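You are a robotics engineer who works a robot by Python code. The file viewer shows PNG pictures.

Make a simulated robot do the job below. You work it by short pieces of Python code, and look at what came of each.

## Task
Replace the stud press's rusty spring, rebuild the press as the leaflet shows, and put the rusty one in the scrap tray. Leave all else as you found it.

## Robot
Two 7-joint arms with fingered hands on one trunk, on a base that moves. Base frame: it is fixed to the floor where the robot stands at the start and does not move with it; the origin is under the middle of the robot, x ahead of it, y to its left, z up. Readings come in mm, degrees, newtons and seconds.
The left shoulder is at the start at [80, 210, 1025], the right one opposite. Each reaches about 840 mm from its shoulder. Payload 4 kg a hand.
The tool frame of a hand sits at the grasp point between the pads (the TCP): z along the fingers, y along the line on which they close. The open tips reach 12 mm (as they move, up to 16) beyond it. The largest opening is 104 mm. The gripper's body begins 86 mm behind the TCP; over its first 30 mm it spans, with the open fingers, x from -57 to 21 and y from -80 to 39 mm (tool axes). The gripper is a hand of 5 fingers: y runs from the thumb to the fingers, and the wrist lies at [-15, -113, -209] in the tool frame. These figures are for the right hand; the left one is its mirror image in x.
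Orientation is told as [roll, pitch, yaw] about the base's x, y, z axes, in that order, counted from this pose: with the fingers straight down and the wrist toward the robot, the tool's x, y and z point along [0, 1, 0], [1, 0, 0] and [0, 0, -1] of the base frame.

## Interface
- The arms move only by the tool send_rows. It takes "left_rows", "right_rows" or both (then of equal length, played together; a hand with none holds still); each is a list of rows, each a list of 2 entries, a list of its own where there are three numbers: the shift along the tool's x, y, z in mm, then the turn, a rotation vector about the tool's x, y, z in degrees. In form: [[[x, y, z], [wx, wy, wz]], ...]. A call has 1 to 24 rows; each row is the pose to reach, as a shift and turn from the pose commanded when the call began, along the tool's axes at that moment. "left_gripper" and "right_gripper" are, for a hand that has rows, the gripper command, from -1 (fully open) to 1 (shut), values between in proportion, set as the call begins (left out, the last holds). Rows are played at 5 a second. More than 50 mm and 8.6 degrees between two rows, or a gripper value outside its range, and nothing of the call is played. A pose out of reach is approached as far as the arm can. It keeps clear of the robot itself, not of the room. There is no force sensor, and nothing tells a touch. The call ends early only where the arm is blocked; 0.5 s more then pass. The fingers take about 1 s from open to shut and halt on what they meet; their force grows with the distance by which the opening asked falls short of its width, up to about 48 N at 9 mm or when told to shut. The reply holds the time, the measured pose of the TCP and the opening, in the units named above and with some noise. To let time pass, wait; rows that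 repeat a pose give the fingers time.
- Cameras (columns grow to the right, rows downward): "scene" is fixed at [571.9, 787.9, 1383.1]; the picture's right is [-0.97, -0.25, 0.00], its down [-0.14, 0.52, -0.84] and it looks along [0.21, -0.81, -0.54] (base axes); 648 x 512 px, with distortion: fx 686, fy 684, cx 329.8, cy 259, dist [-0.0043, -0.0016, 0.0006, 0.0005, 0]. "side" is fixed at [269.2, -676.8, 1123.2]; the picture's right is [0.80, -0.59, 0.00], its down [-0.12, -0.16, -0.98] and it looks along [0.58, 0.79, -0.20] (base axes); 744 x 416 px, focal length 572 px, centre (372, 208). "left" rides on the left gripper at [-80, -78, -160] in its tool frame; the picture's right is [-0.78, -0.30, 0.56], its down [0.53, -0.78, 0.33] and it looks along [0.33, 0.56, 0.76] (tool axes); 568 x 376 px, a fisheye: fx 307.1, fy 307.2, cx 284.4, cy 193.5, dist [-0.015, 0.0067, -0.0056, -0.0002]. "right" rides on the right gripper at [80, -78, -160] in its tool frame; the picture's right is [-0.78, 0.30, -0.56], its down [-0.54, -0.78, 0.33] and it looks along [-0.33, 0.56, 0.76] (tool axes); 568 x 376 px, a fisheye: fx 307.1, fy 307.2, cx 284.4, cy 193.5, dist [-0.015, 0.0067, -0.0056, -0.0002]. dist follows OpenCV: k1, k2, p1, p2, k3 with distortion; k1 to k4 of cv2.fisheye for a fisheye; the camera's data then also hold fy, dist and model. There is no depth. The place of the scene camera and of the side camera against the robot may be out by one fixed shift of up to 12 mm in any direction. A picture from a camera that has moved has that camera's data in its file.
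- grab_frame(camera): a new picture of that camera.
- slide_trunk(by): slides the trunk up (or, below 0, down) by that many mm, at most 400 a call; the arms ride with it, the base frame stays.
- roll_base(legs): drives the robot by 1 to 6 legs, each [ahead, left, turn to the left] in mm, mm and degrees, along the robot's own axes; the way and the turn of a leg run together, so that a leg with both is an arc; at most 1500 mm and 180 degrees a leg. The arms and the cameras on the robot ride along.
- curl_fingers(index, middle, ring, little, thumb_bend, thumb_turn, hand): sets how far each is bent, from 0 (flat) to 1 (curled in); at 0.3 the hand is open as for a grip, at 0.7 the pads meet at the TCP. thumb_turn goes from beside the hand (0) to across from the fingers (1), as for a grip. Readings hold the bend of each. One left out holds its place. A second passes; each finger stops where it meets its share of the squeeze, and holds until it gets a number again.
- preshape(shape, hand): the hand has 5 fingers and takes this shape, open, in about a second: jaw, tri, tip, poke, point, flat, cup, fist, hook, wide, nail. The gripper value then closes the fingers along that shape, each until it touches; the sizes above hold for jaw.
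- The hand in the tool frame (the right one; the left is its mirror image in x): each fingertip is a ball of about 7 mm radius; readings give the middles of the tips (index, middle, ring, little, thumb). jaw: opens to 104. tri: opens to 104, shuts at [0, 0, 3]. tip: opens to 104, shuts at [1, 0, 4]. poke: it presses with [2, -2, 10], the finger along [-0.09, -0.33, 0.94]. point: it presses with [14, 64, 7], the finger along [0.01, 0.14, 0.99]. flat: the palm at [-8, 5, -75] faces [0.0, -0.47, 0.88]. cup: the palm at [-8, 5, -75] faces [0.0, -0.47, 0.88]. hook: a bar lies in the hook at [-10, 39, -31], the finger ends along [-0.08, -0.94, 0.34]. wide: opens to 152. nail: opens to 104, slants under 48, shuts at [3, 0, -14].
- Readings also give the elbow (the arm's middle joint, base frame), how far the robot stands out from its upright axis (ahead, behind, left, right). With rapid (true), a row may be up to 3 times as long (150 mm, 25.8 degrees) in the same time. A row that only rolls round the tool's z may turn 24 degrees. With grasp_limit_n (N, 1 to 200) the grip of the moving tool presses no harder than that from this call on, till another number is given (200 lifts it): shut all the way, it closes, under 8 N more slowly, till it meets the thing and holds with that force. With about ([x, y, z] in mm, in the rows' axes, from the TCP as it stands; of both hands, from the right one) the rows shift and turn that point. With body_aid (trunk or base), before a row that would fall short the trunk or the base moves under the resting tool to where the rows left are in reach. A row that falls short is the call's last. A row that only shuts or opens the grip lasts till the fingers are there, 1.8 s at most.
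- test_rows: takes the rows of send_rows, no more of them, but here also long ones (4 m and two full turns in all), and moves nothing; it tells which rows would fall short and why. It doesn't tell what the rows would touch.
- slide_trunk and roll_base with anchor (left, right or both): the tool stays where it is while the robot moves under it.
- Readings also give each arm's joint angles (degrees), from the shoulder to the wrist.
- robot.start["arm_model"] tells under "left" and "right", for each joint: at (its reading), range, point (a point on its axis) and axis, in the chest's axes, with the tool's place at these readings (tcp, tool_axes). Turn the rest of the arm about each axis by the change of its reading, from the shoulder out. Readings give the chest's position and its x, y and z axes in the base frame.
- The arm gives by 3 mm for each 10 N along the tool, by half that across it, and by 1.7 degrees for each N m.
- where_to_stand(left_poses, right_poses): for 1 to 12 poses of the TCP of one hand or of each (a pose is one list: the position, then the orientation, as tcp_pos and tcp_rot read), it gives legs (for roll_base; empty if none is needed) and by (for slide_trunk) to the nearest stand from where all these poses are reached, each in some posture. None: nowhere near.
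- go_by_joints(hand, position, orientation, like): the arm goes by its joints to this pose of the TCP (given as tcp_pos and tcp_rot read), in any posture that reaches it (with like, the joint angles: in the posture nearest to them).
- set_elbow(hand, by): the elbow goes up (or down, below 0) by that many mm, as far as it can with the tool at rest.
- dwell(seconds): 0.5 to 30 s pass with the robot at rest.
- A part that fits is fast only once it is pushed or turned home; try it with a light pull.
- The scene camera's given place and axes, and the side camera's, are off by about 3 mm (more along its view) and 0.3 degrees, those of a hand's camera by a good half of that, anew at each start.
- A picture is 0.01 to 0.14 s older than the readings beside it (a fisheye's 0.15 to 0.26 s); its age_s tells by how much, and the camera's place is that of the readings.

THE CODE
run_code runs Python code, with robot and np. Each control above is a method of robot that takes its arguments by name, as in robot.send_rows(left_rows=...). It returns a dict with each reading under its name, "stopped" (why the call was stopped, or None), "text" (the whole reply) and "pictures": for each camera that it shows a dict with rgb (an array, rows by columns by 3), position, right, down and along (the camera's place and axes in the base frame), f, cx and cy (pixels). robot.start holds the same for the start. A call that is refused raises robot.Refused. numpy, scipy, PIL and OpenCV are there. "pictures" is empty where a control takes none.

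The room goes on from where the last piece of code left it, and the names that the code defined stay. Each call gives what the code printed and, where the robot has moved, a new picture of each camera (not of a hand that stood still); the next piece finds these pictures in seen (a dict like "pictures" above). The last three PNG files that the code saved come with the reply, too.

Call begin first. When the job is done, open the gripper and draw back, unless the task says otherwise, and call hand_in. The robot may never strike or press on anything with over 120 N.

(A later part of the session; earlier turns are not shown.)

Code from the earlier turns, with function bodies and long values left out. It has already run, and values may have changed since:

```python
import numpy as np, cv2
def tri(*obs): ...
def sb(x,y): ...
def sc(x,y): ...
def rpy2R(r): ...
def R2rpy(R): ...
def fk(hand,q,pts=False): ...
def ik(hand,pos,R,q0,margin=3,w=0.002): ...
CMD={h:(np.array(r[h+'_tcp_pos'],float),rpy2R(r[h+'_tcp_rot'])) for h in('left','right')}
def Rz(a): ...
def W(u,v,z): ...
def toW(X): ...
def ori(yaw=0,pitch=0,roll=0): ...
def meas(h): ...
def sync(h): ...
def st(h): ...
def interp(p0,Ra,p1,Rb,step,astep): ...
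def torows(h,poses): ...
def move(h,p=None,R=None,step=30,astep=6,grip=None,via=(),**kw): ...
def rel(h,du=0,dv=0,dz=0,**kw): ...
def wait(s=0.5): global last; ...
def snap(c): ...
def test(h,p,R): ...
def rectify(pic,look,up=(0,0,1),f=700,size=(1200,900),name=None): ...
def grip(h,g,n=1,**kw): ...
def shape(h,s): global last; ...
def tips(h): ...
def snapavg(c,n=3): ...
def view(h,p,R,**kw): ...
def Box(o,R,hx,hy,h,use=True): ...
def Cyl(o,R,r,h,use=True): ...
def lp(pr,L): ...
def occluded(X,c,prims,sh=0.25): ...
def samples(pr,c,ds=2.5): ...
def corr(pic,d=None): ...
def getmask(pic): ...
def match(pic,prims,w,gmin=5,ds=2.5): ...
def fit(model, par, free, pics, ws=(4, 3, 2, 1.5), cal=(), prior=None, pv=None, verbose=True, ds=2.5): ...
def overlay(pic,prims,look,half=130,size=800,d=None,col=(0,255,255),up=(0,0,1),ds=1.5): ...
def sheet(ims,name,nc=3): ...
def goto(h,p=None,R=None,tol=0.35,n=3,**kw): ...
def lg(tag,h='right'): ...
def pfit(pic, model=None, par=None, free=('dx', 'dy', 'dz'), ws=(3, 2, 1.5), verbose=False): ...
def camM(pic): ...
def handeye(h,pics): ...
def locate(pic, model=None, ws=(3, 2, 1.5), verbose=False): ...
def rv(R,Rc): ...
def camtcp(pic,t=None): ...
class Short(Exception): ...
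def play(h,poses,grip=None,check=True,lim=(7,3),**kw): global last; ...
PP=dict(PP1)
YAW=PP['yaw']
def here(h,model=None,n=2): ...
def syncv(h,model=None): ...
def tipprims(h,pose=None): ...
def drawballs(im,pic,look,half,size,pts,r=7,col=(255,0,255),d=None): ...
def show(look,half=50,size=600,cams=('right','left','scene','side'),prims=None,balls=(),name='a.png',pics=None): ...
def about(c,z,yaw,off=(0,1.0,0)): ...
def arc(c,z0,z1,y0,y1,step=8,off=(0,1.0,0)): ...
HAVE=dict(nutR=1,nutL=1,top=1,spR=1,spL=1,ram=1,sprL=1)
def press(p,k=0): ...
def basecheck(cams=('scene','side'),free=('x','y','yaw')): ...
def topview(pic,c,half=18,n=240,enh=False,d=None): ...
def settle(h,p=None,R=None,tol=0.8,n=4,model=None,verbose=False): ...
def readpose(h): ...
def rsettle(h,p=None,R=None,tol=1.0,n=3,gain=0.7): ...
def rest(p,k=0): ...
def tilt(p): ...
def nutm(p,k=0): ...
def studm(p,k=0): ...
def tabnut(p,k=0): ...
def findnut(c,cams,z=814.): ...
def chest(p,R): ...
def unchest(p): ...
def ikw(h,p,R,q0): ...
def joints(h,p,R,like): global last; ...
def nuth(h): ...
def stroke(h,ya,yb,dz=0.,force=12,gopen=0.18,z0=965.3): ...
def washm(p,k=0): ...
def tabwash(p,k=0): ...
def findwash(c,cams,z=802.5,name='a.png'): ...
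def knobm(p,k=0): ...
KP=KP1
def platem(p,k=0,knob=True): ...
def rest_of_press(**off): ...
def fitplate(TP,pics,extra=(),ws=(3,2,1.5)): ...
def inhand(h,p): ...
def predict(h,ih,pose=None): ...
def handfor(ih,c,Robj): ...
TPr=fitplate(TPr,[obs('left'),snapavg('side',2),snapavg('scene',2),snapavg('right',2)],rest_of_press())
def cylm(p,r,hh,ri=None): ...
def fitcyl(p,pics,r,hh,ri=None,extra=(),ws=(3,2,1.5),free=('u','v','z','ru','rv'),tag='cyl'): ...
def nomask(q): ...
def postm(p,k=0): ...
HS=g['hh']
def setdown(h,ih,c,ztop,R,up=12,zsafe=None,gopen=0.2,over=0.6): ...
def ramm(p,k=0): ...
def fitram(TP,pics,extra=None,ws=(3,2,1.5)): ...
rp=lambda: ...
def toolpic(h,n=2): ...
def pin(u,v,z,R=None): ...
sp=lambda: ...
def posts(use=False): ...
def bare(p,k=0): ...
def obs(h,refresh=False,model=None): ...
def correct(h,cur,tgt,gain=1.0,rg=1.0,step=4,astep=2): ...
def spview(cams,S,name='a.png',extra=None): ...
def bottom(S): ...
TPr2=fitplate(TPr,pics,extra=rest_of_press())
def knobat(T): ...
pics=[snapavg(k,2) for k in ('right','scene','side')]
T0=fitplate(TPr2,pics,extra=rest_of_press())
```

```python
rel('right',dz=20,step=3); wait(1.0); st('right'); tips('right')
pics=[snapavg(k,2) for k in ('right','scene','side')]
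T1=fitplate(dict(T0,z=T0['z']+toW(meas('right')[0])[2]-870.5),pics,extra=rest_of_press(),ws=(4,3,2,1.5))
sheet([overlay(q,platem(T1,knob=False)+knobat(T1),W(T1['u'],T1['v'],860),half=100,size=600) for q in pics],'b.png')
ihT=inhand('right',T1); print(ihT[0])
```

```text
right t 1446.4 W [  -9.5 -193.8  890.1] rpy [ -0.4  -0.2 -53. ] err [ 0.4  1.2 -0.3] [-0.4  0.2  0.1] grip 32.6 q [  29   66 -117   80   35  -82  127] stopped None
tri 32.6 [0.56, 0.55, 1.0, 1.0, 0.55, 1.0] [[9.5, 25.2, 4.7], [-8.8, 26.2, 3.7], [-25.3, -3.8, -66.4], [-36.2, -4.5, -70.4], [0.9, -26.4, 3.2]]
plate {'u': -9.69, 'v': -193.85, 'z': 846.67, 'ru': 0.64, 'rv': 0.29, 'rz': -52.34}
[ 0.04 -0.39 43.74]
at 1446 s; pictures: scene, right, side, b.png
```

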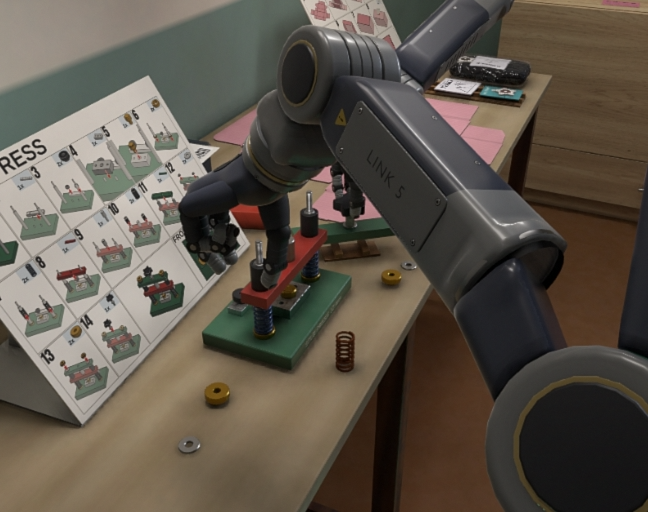

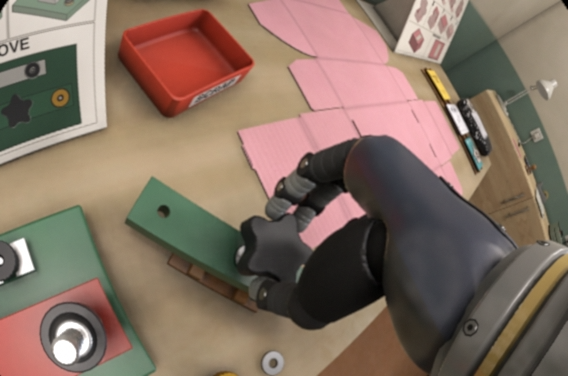

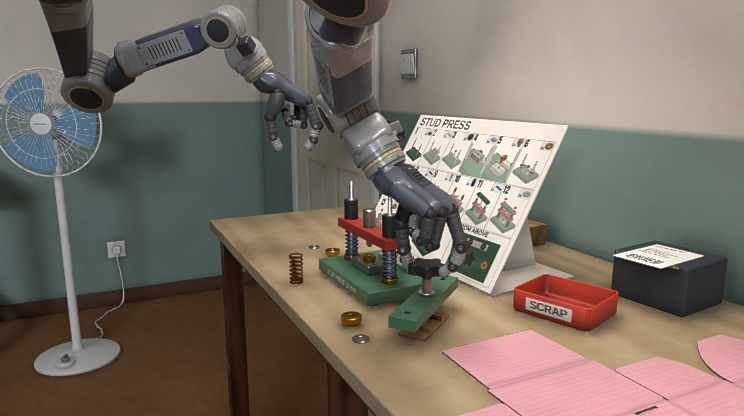

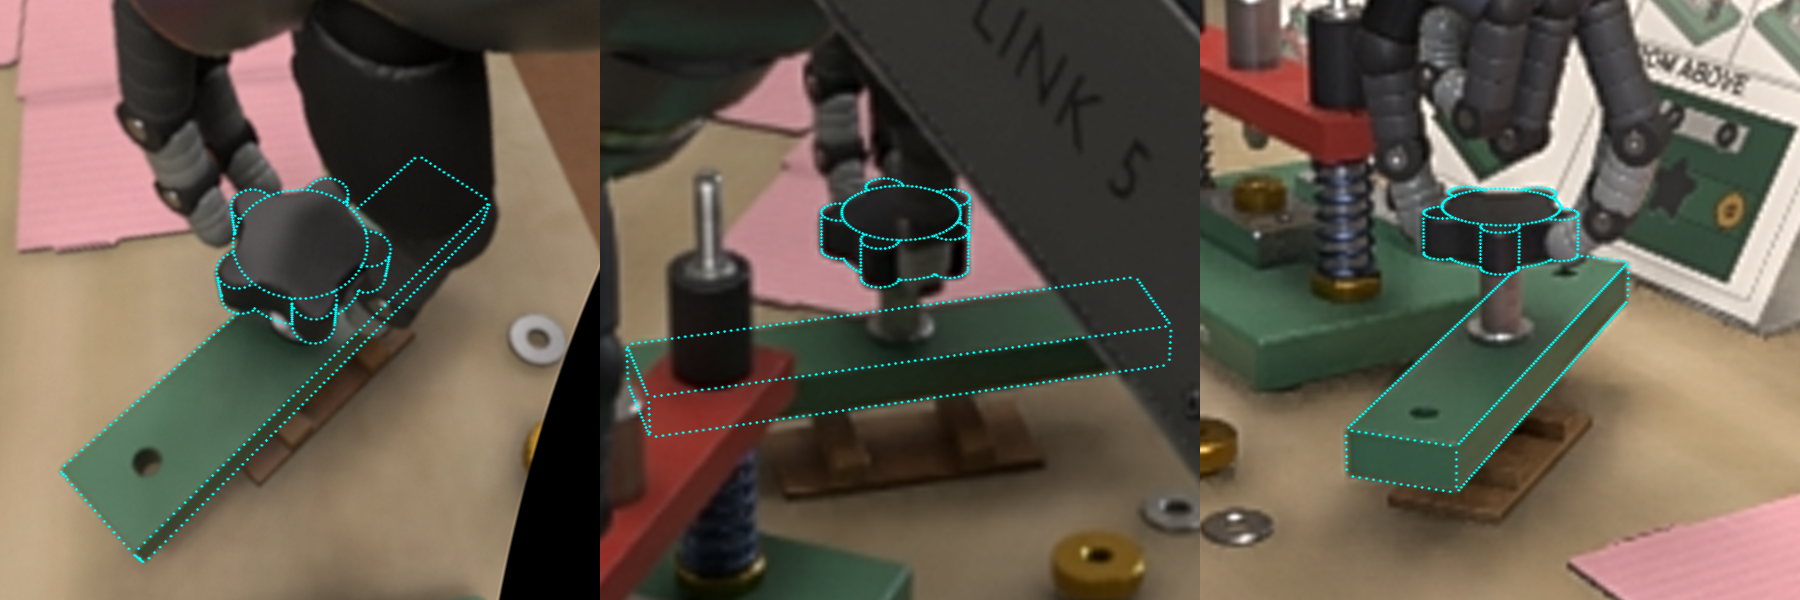

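```python
move('left',W(-70,270,1000),ori(-15),step=25); st('left')
move('right',W(-9.9,-195,1043),step=12); st('right'); tips('right')
p,R=handfor(ihT,W(0,0,999),Rz(YAW)); print(toW(p),R2rpy(Rz(-YAW)@R))
move('right',W(-10,-150,1043),R,step=10,astep=3); 
move('right',p,R,step=12); wait(1.0); st('right'); tips('right')
def tview(T,cams=('right','left','scene','side'),name='b.png'):
    pics=[obs(k[1:]) if k[0]=='o' else snapavg(k,2) for k in cams]
    T=fitplate(T,pics,extra=rest_of_press()+posts(False),ws=(4,3,2,1.5))
    sheet([overlay(q,platem(T,knob=False)+knobat(T)+posts(True)+rest_of_press(),W(T['u'],T['v'],T['z']-15),half=110,size=700) for q in pics],name,nc=2)
    for s in (1,-1): print('hole',s,(toW(W(T['u'],T['v'],T['z'])+tilt(T)@np.array([0,s*70.2,-PP['tt']]))-[0,s*70.2,964.3]).round(2))
    return T
T2=tview(predict('right',ihT))
```

```text
left t 1447.6 W [ -72.6  270.4 1000.8] rpy [  0.    0.3 -15. ] err [-2.6  0.4  0.8] [ 0.1  0.3 -0. ] grip 40.1 q [ 87  49 -97 111  44 -62   9] stopped None
right t 1450.6 W [ -10.5 -193.4 1041.6] rpy [ -0.4  -0.1 -53. ] err [-0.6  1.6 -1.4] [-0.3  0.3  0.1] grip 33.0 q [  34   82 -103   97   48  -97  120] stopped None
tri 33.0 [0.56, 0.55, 1.0, 1.0, 0.55, 1.0] [[8.5, 25.0, 4.2], [-8.8, 26.2, 3.7], [-25.3, -3.8, -66.4], [-36.2, -4.5, -70.4], [0.4, -27.7, 2.4]]
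[  -0.16    0.59 1042.73] [-0.82 -0.73 -0.69]
right t 1458.7 W [  -0.2    3.3 1042.1] rpy [-1.  -0.7 -0.5] err [-0.1  2.7 -0.6] [-0.2  0.   0.2] grip 32.7 q [  14   84 -105   93   44  -74   91] stopped None
tri 32.7 [0.55, 0.56, 1.0, 1.0, 0.55, 1.0] [[7.9, 25.9, 3.8], [-8.8, 26.2, 3.7], [-25.3, -3.8, -66.4], [-36.2, -4.5, -70.4], [0.4, -27.7, 2.4]]
plate {'u': 0.93, 'v': 1.85, 'z': 997.01, 'ru': -0.66, 'rv': -1.03, 'rz': -1.44}
hole 1 [ 2.97  1.64 16.7 ]
hole -1 [-0.57  1.69 18.29]
at 1459 s; pictures: scene, right, left, side, b.png
```

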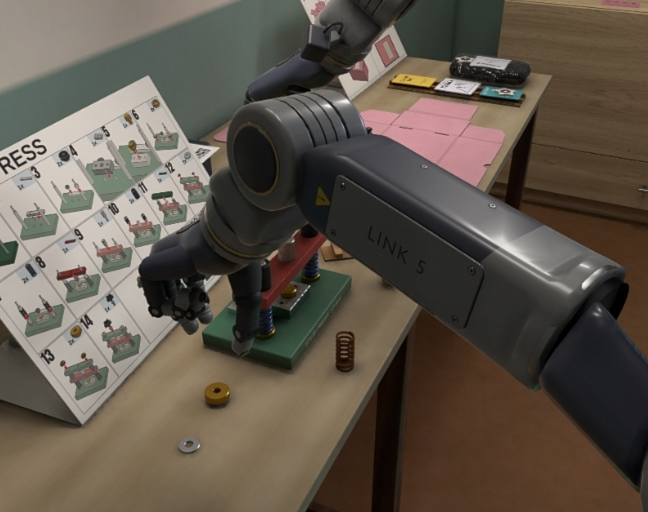

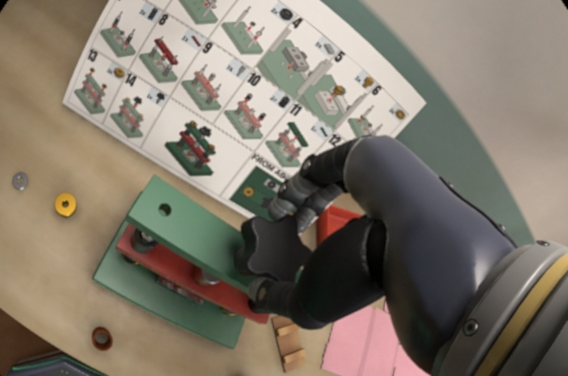

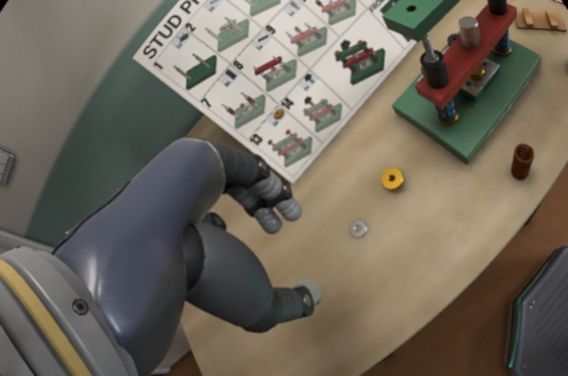

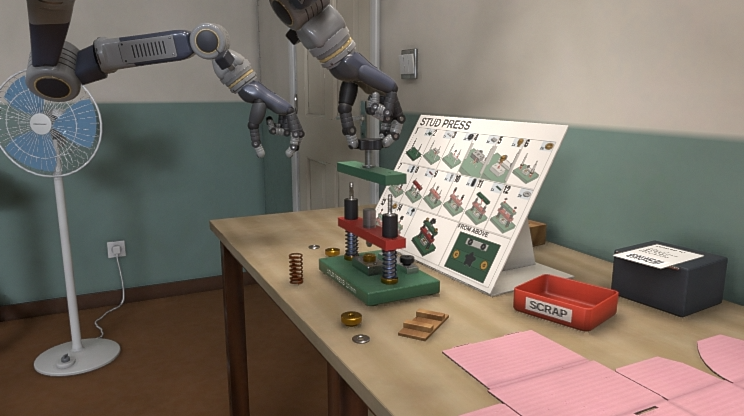

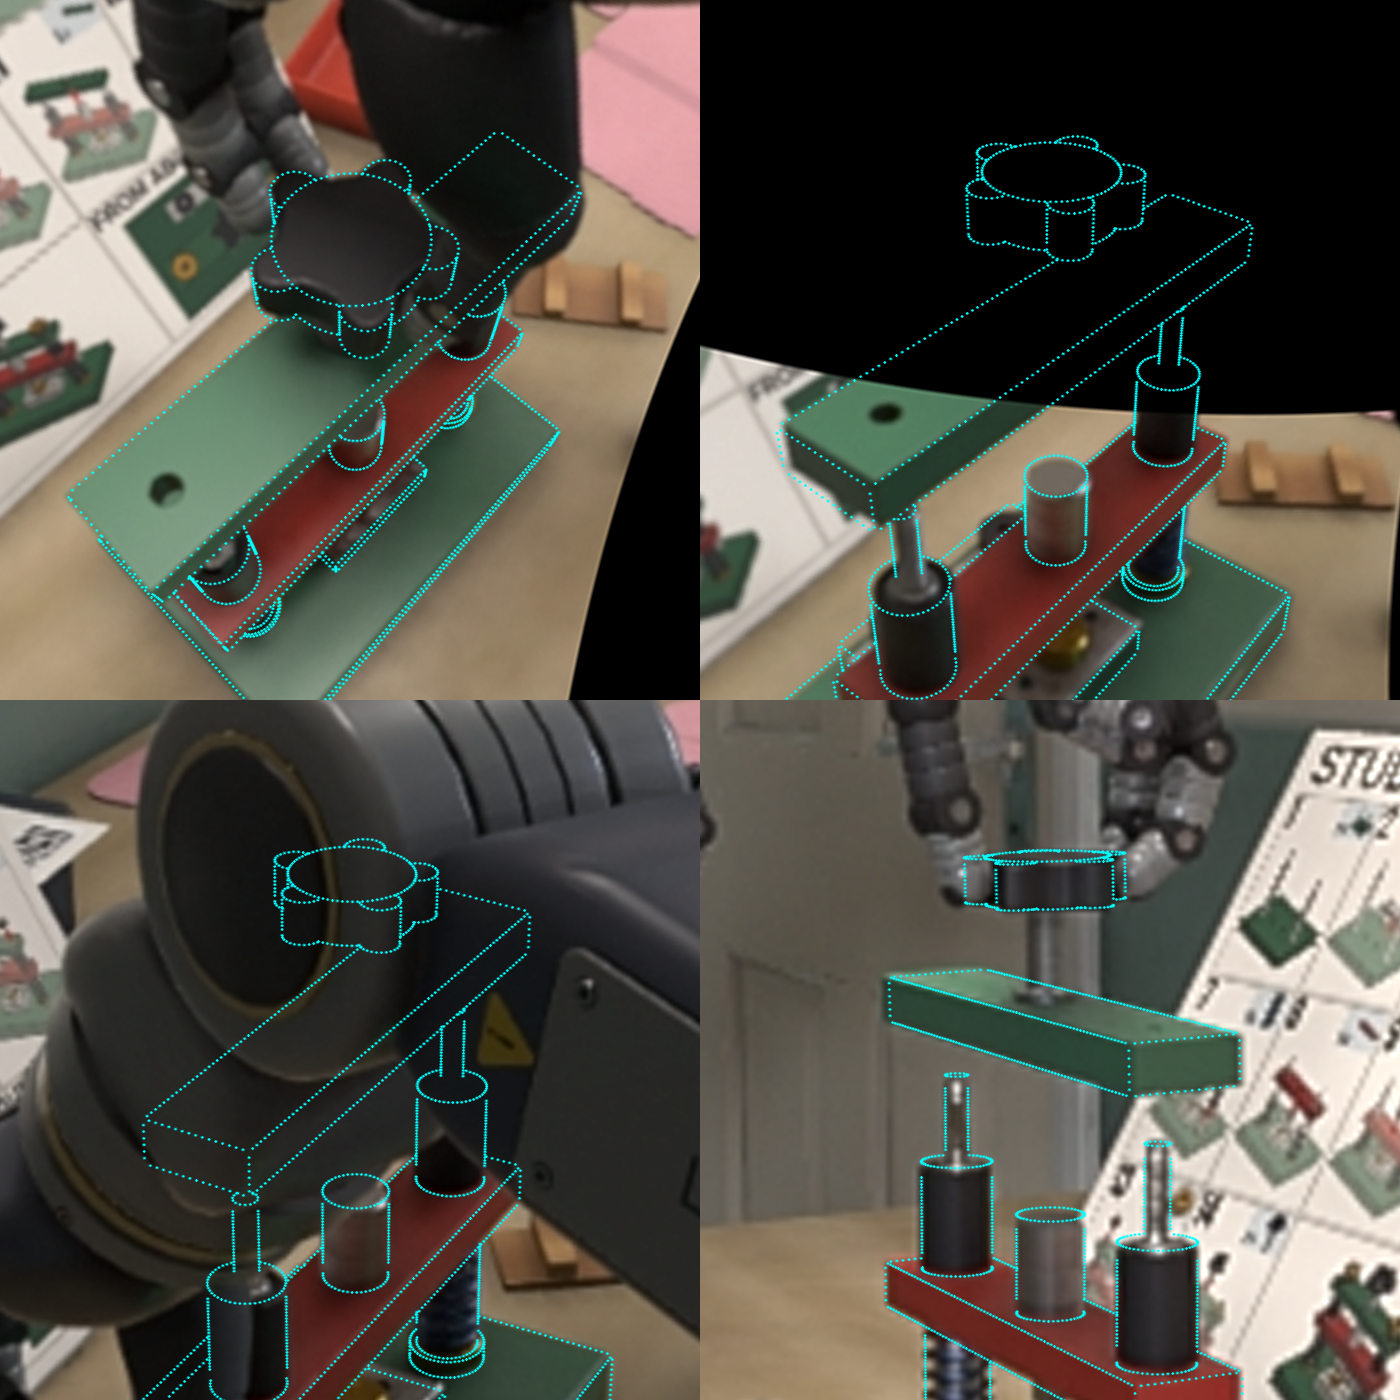

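```python
move('left',W(-95,140,935),ori(-40,-27),step=20,via=[(W(-100,200,980),ori(-25,-12))]); wait(); st('left')
obs('left',True,lambda p:press(p)+posts(True))
T2=tview(T2,('right','oleft','scene','side'))
```

```text
left t 1461.5 W [-97.  143.4 934.8] rpy [ -0. -27. -40.] err [-2.   3.4 -0.2] [-0. -0. -0.] grip 40.1 q [  88   55 -134  102   45    0   -4] stopped None
plate {'u': 0.41, 'v': 1.35, 'z': 997.23, 'ru': -0.1, 'rv': -0.17, 'rz': 0.02}
hole 1 [ 0.43  1.32 17.6 ]
hole -1 [ 0.48  1.32 17.83]
at 1462 s; pictures: scene, left, side, b.png
```

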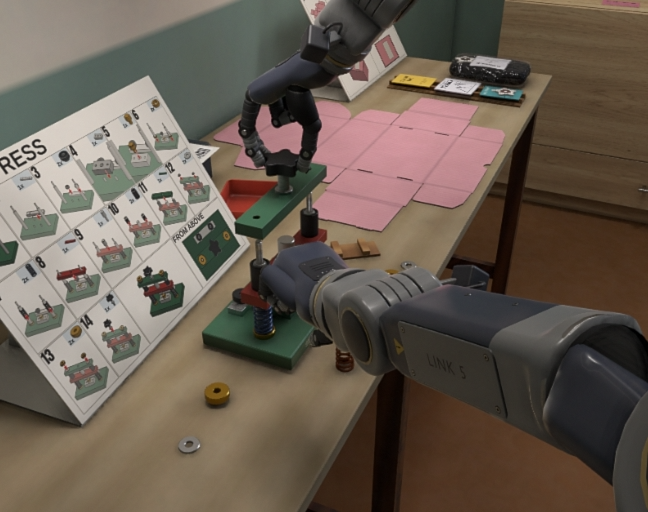

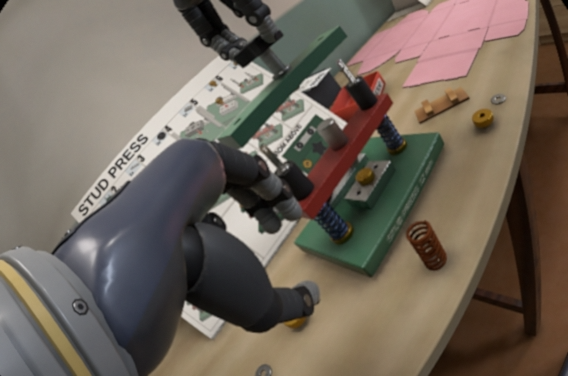

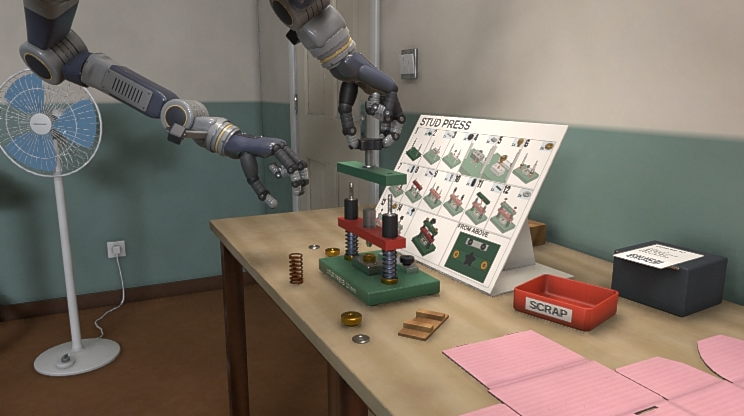

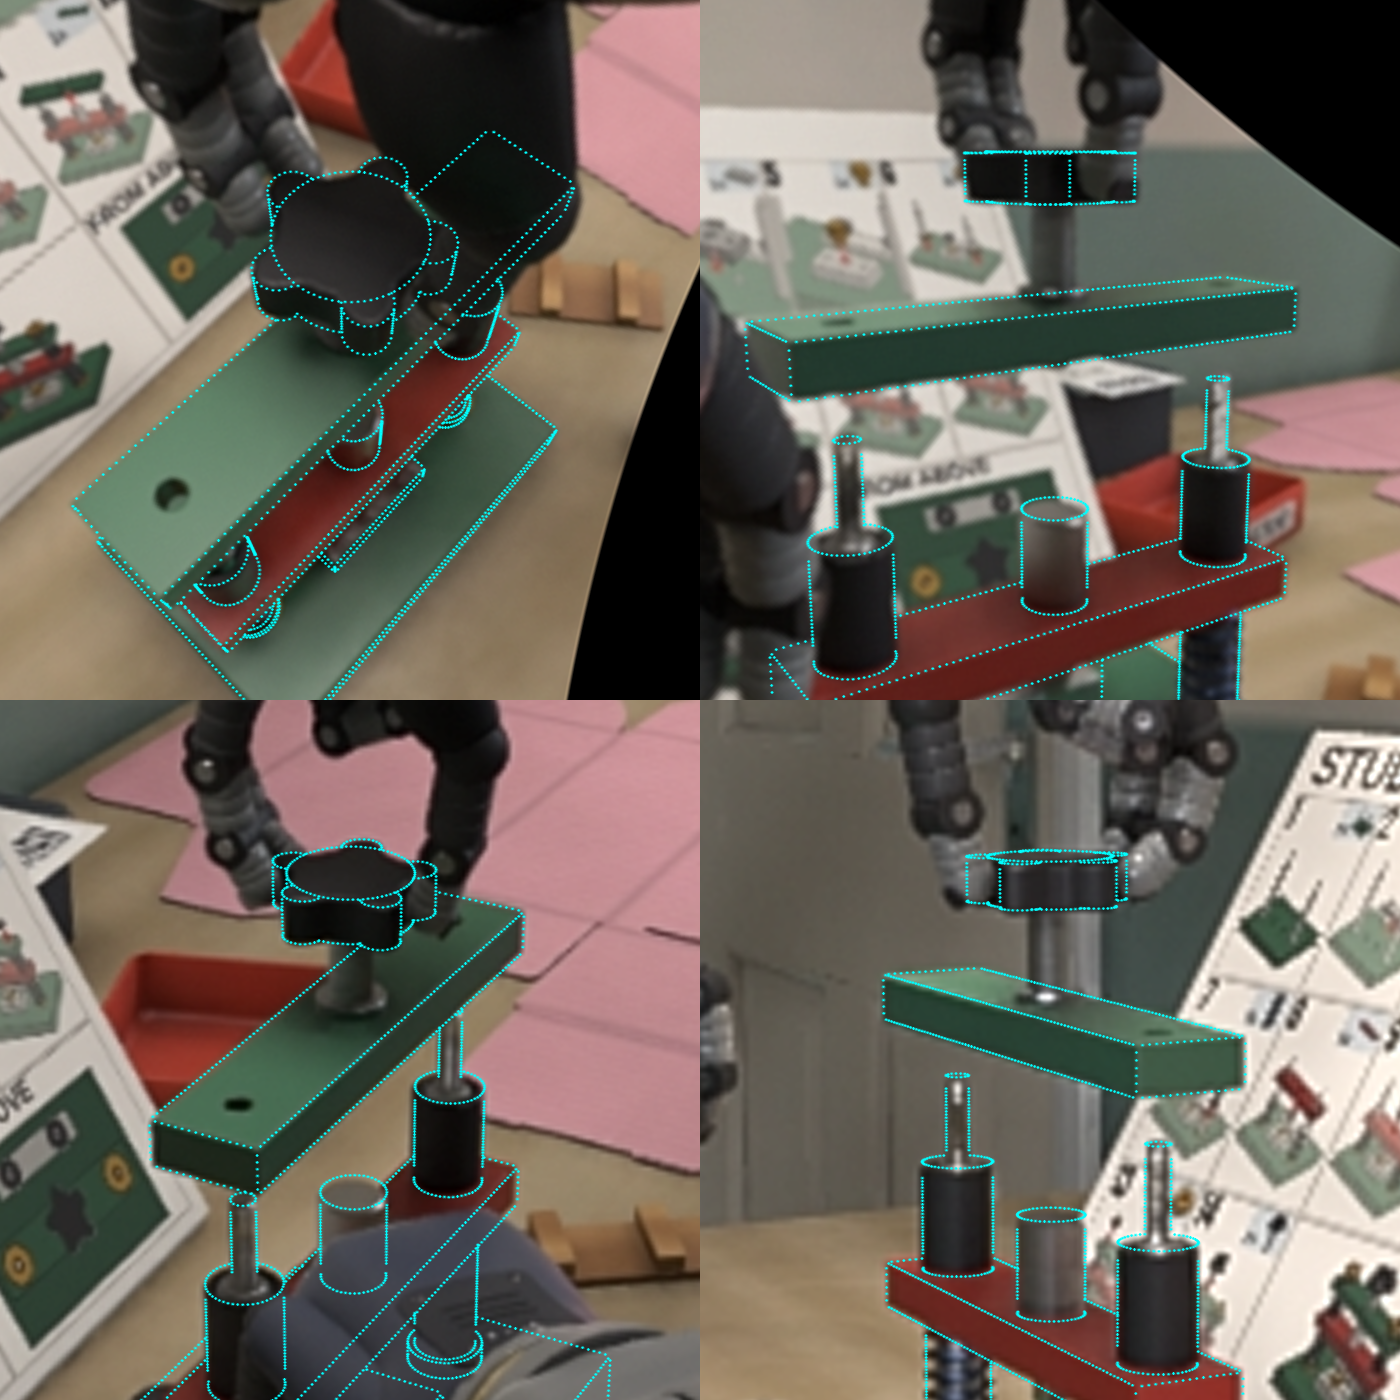

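```python
CAMS=('right','oleft','scene','side')
T=correct('right',T2,dict(u=0,v=0,z=982.7,ru=0,rv=0,rz=0),gain=1.0,rg=0.5,step=3); wait(); st('right')
T3=tview(T,CAMS)
```

```text
right t 1463.5 W [   0.2    0.5 1026.7] rpy [-1.  -0.7 -0.5] err [ 0.7  1.3 -1.5] [-0.2 -0.1  0.2] grip 32.9 q [  14   83 -106   92   42  -72   92] stopped None
plate {'u': -0.59, 'v': -0.12, 'z': 983.28, 'ru': 0.03, 'rv': -0.76, 'rz': -0.33}
hole 1 [ 0.02 -0.11  3.81]
hole -1 [-0.8  -0.11  3.72]
at 1464 s; pictures: scene, right, side, b.png
```

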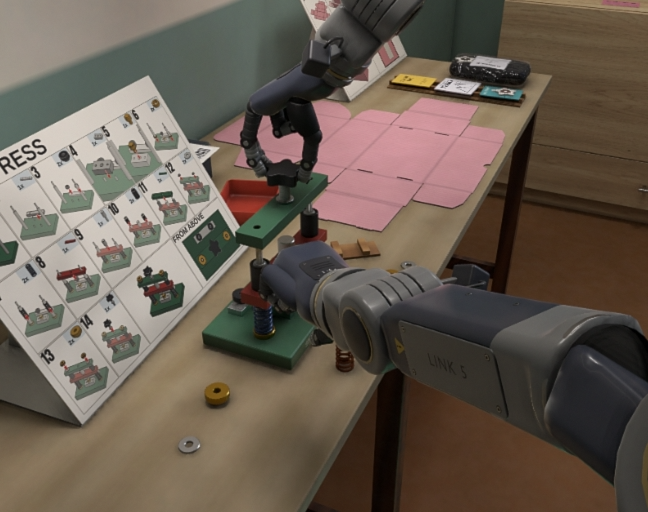

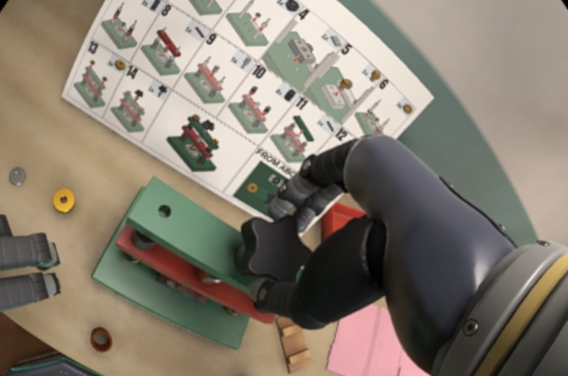

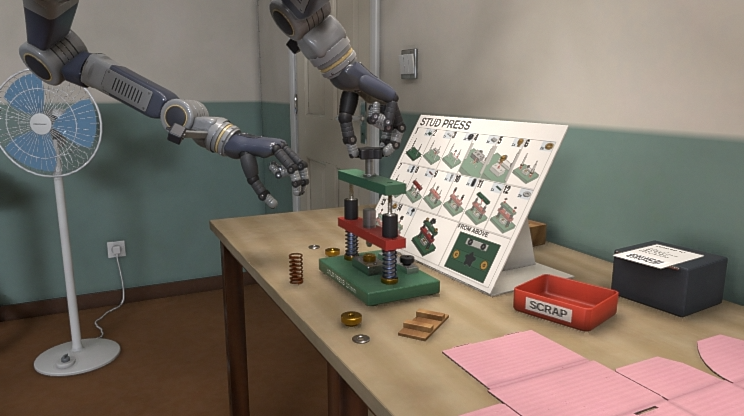

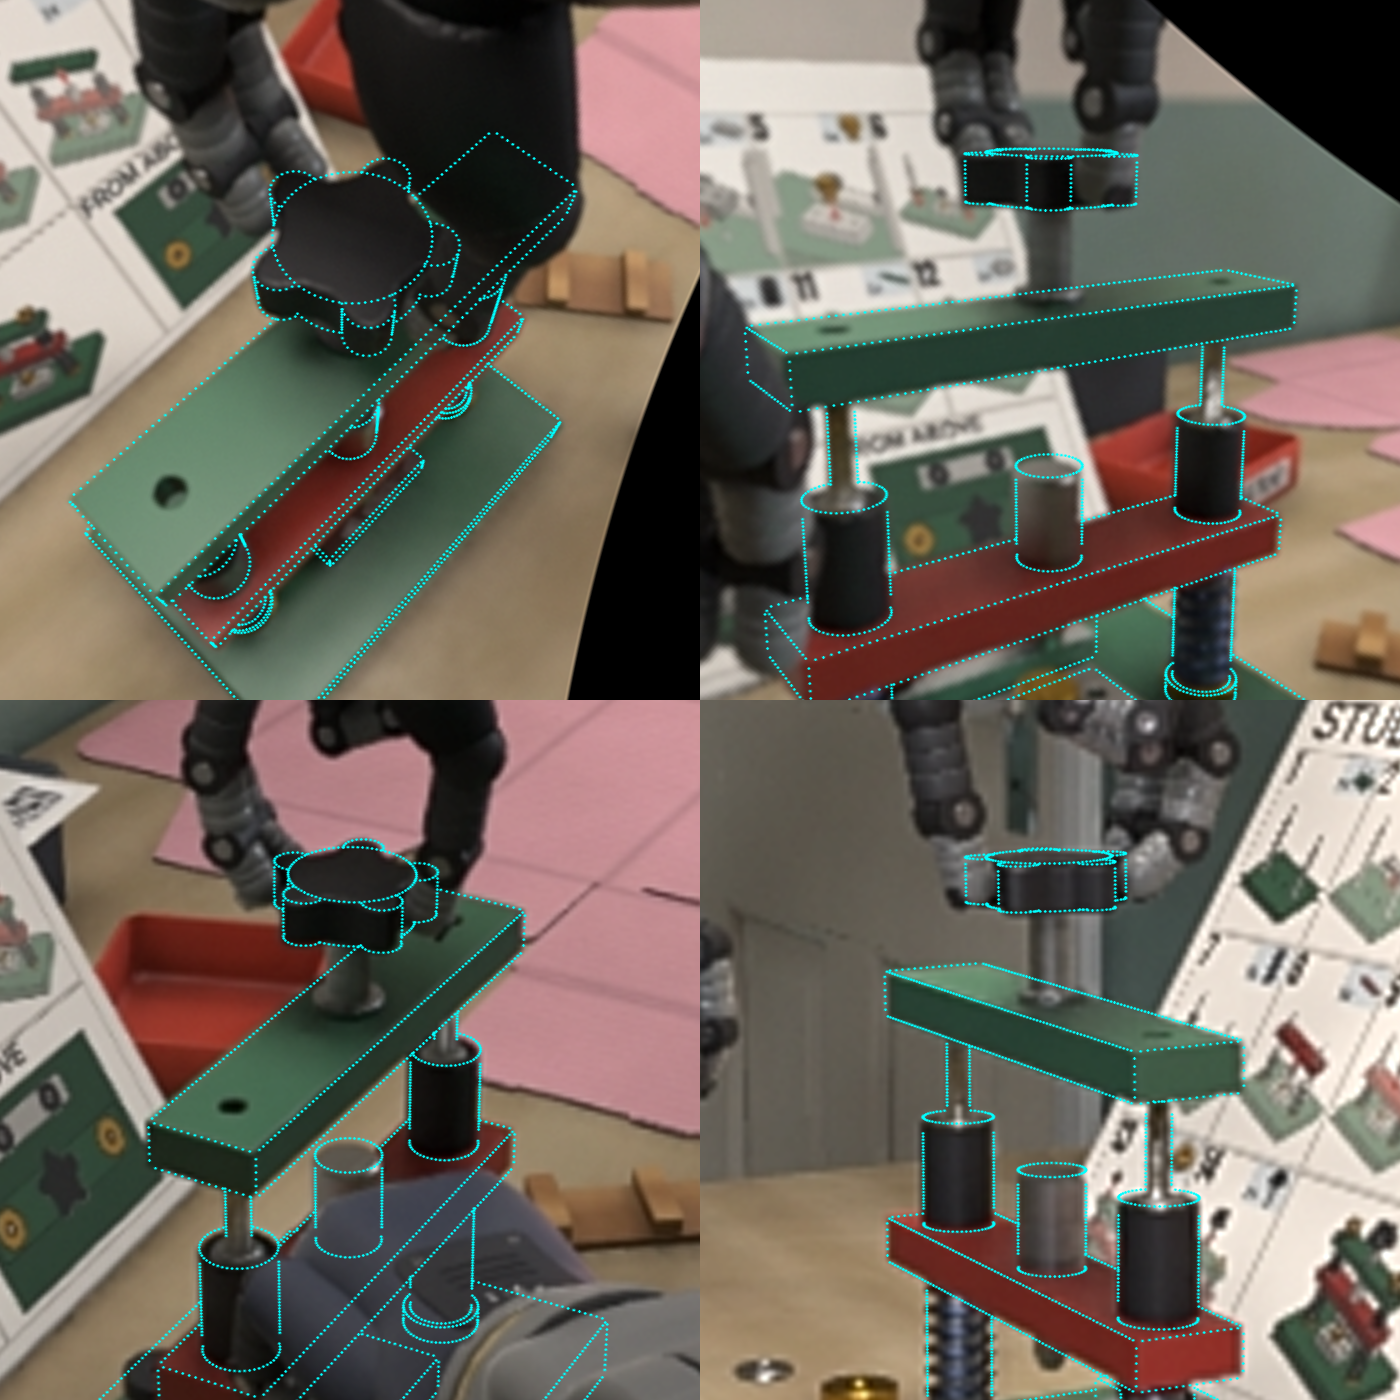

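```python
T=correct('right',T3,dict(u=0,v=0,z=T3['z']-2,ru=0,rv=0,rz=0),gain=0.8,rg=0.6,step=1.5)
rel('right',dz=-6,step=1.5); wait(); T['z']-=6; st('right')
T4=tview(T,CAMS)
```

```text
right t 1465.9 W [  -0.1    3.4 1020.3] rpy [-1.3 -0.3 -0.4] err [-0.5  4.1  0.1] [-0.5 -0.1  0.1] grip 33.2 q [  14   82 -107   91   42  -72   92] stopped None
plate {'u': -1.71, 'v': 0.78, 'z': 977.54, 'ru': -2.36, 'rv': -0.34, 'rz': -0.46}
hole 1 [-1.05  0.1  -4.85]
hole -1 [-2.19  0.22  0.92]
at 1466 s; pictures: scene, right, side, b.png
```

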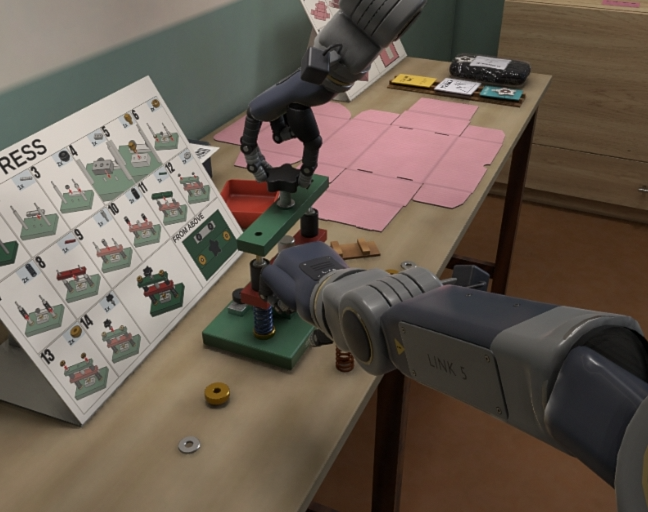

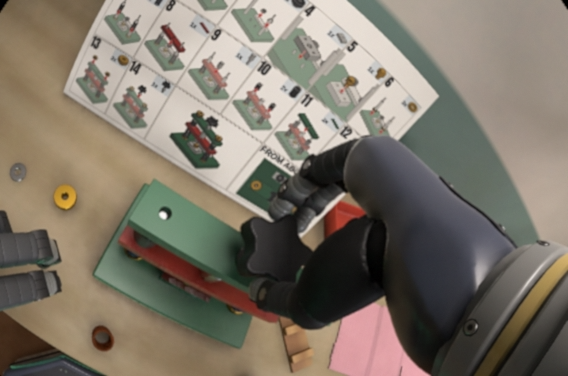

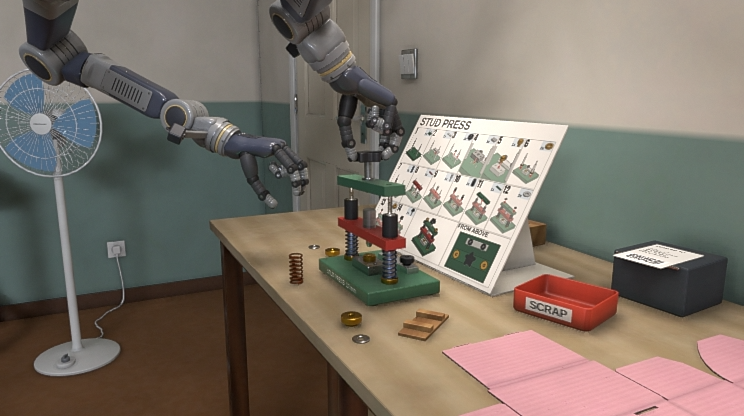

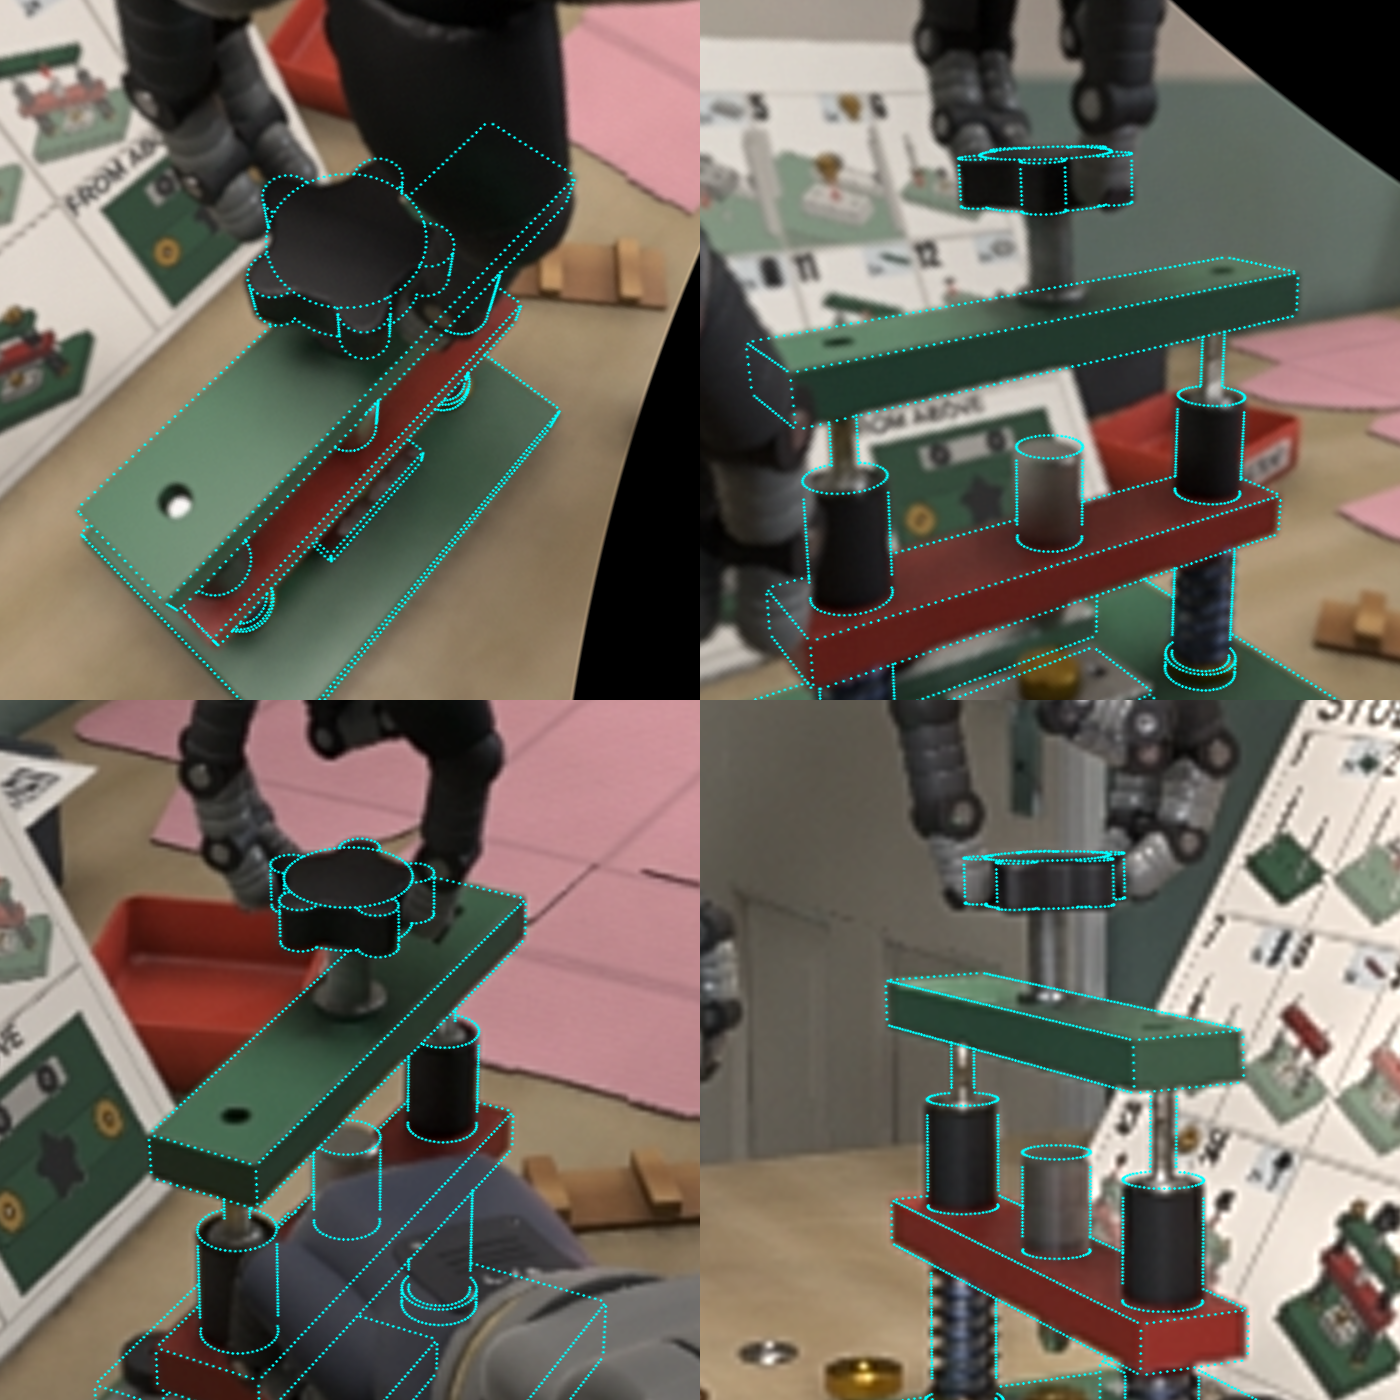

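```python
rel('right',dz=1.5,step=1.5)
p,R=CMD['right']; move('right',p+Rz(YAW)@np.array([1.6,0,0]),Rz(0.6)@R,step=1); wait(); st('right')
T=dict(T4); T['u']+=1.5; T['rz']+=.5; T['z']+=1
T5=tview(T,CAMS)
```

```text
right t 1467.4 W [   0.3    3.  1020.5] rpy [-1.3  0.   0.1] err [-1.6  3.7 -1.2] [-0.5  0.2 -0. ] grip 33.2 q [  14   82 -106   91   42  -72   91] stopped None
plate {'u': -0.63, 'v': -0.26, 'z': 977.23, 'ru': -2.5, 'rv': -0.12, 'rz': -0.84}
hole 1 [ 0.42 -1.   -5.34]
hole -1 [-1.63 -0.85  0.79]
at 1467 s; pictures: scene, side, b.png
```

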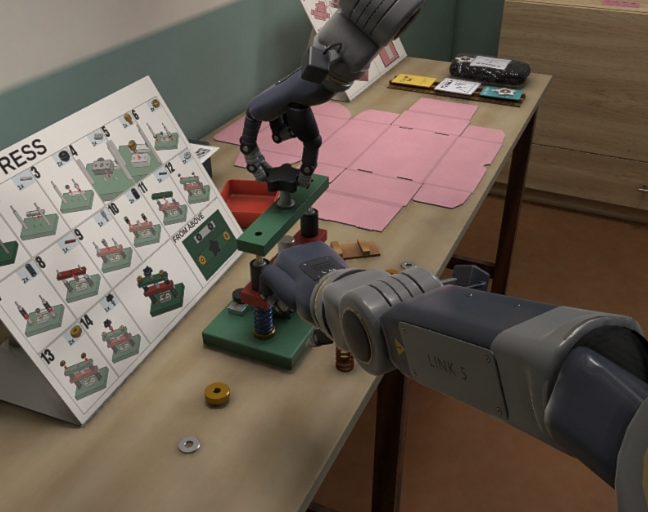

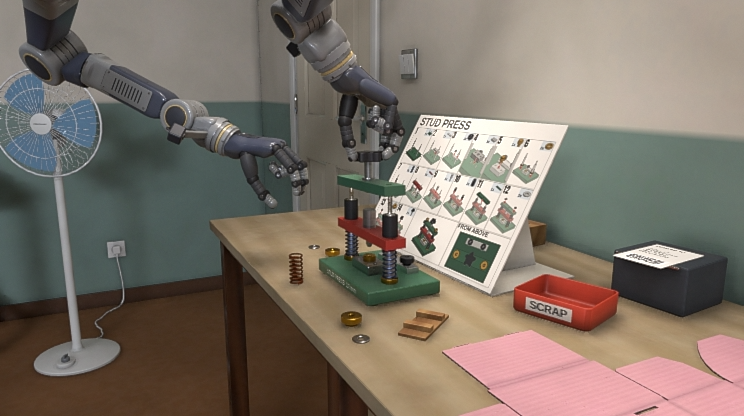

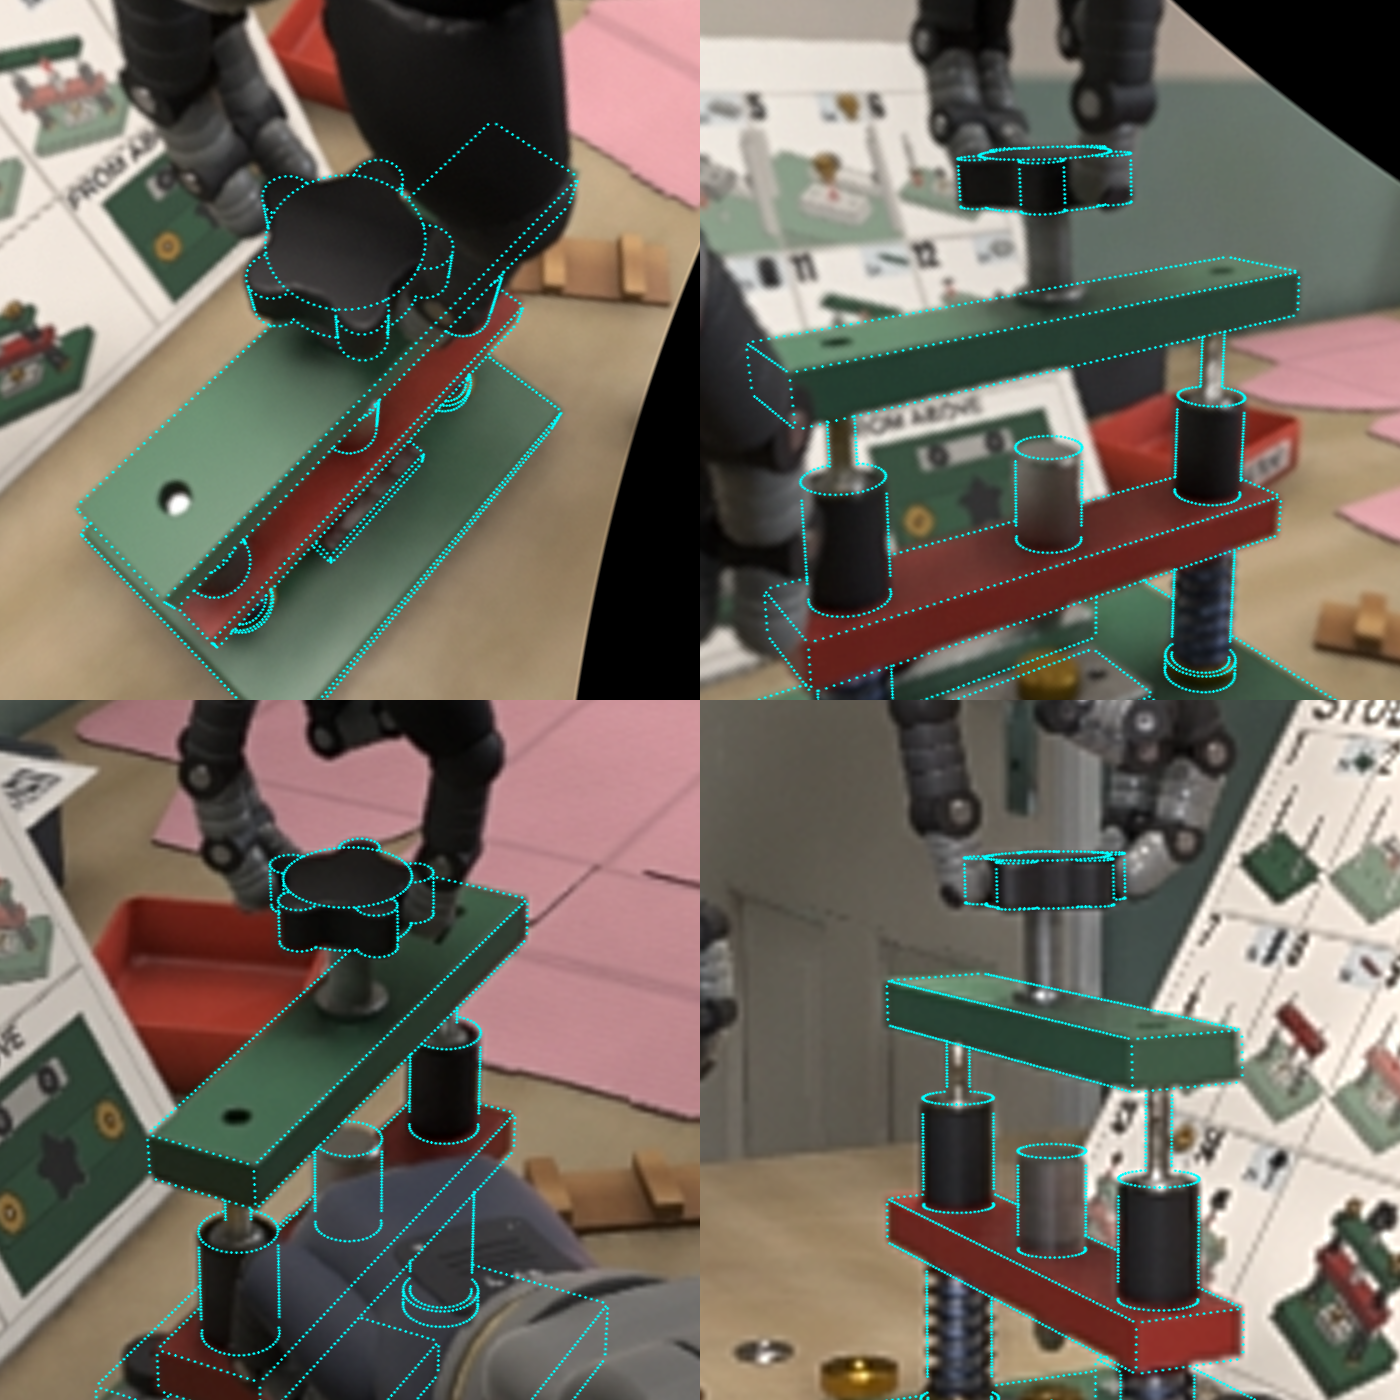

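```python
p,R=CMD['right']; move('right',p+Rz(YAW)@np.array([0.3,0,1.5]),Rz(1.5)@R,step=1,astep=0.5); wait(); st('right')
T=dict(T5); T['rz']+=.8
T5=tview(T,CAMS)
```

```text
right t 1468.8 W [   2.     0.9 1021.3] rpy [-1.1 -0.1  1.3] err [-0.2  1.6 -1.9] [-0.3  0.1 -0.3] grip 33.2 q [  15   82 -107   91   42  -70   90] stopped None
plate {'u': 0.32, 'v': -0.51, 'z': 977.75, 'ru': 0.7, 'rv': 0.09, 'rz': 0.6}
hole 1 [-0.44 -0.33 -0.9 ]
hole -1 [ 1.02 -0.31 -2.63]
at 1469 s; pictures: scene, side, b.png
```

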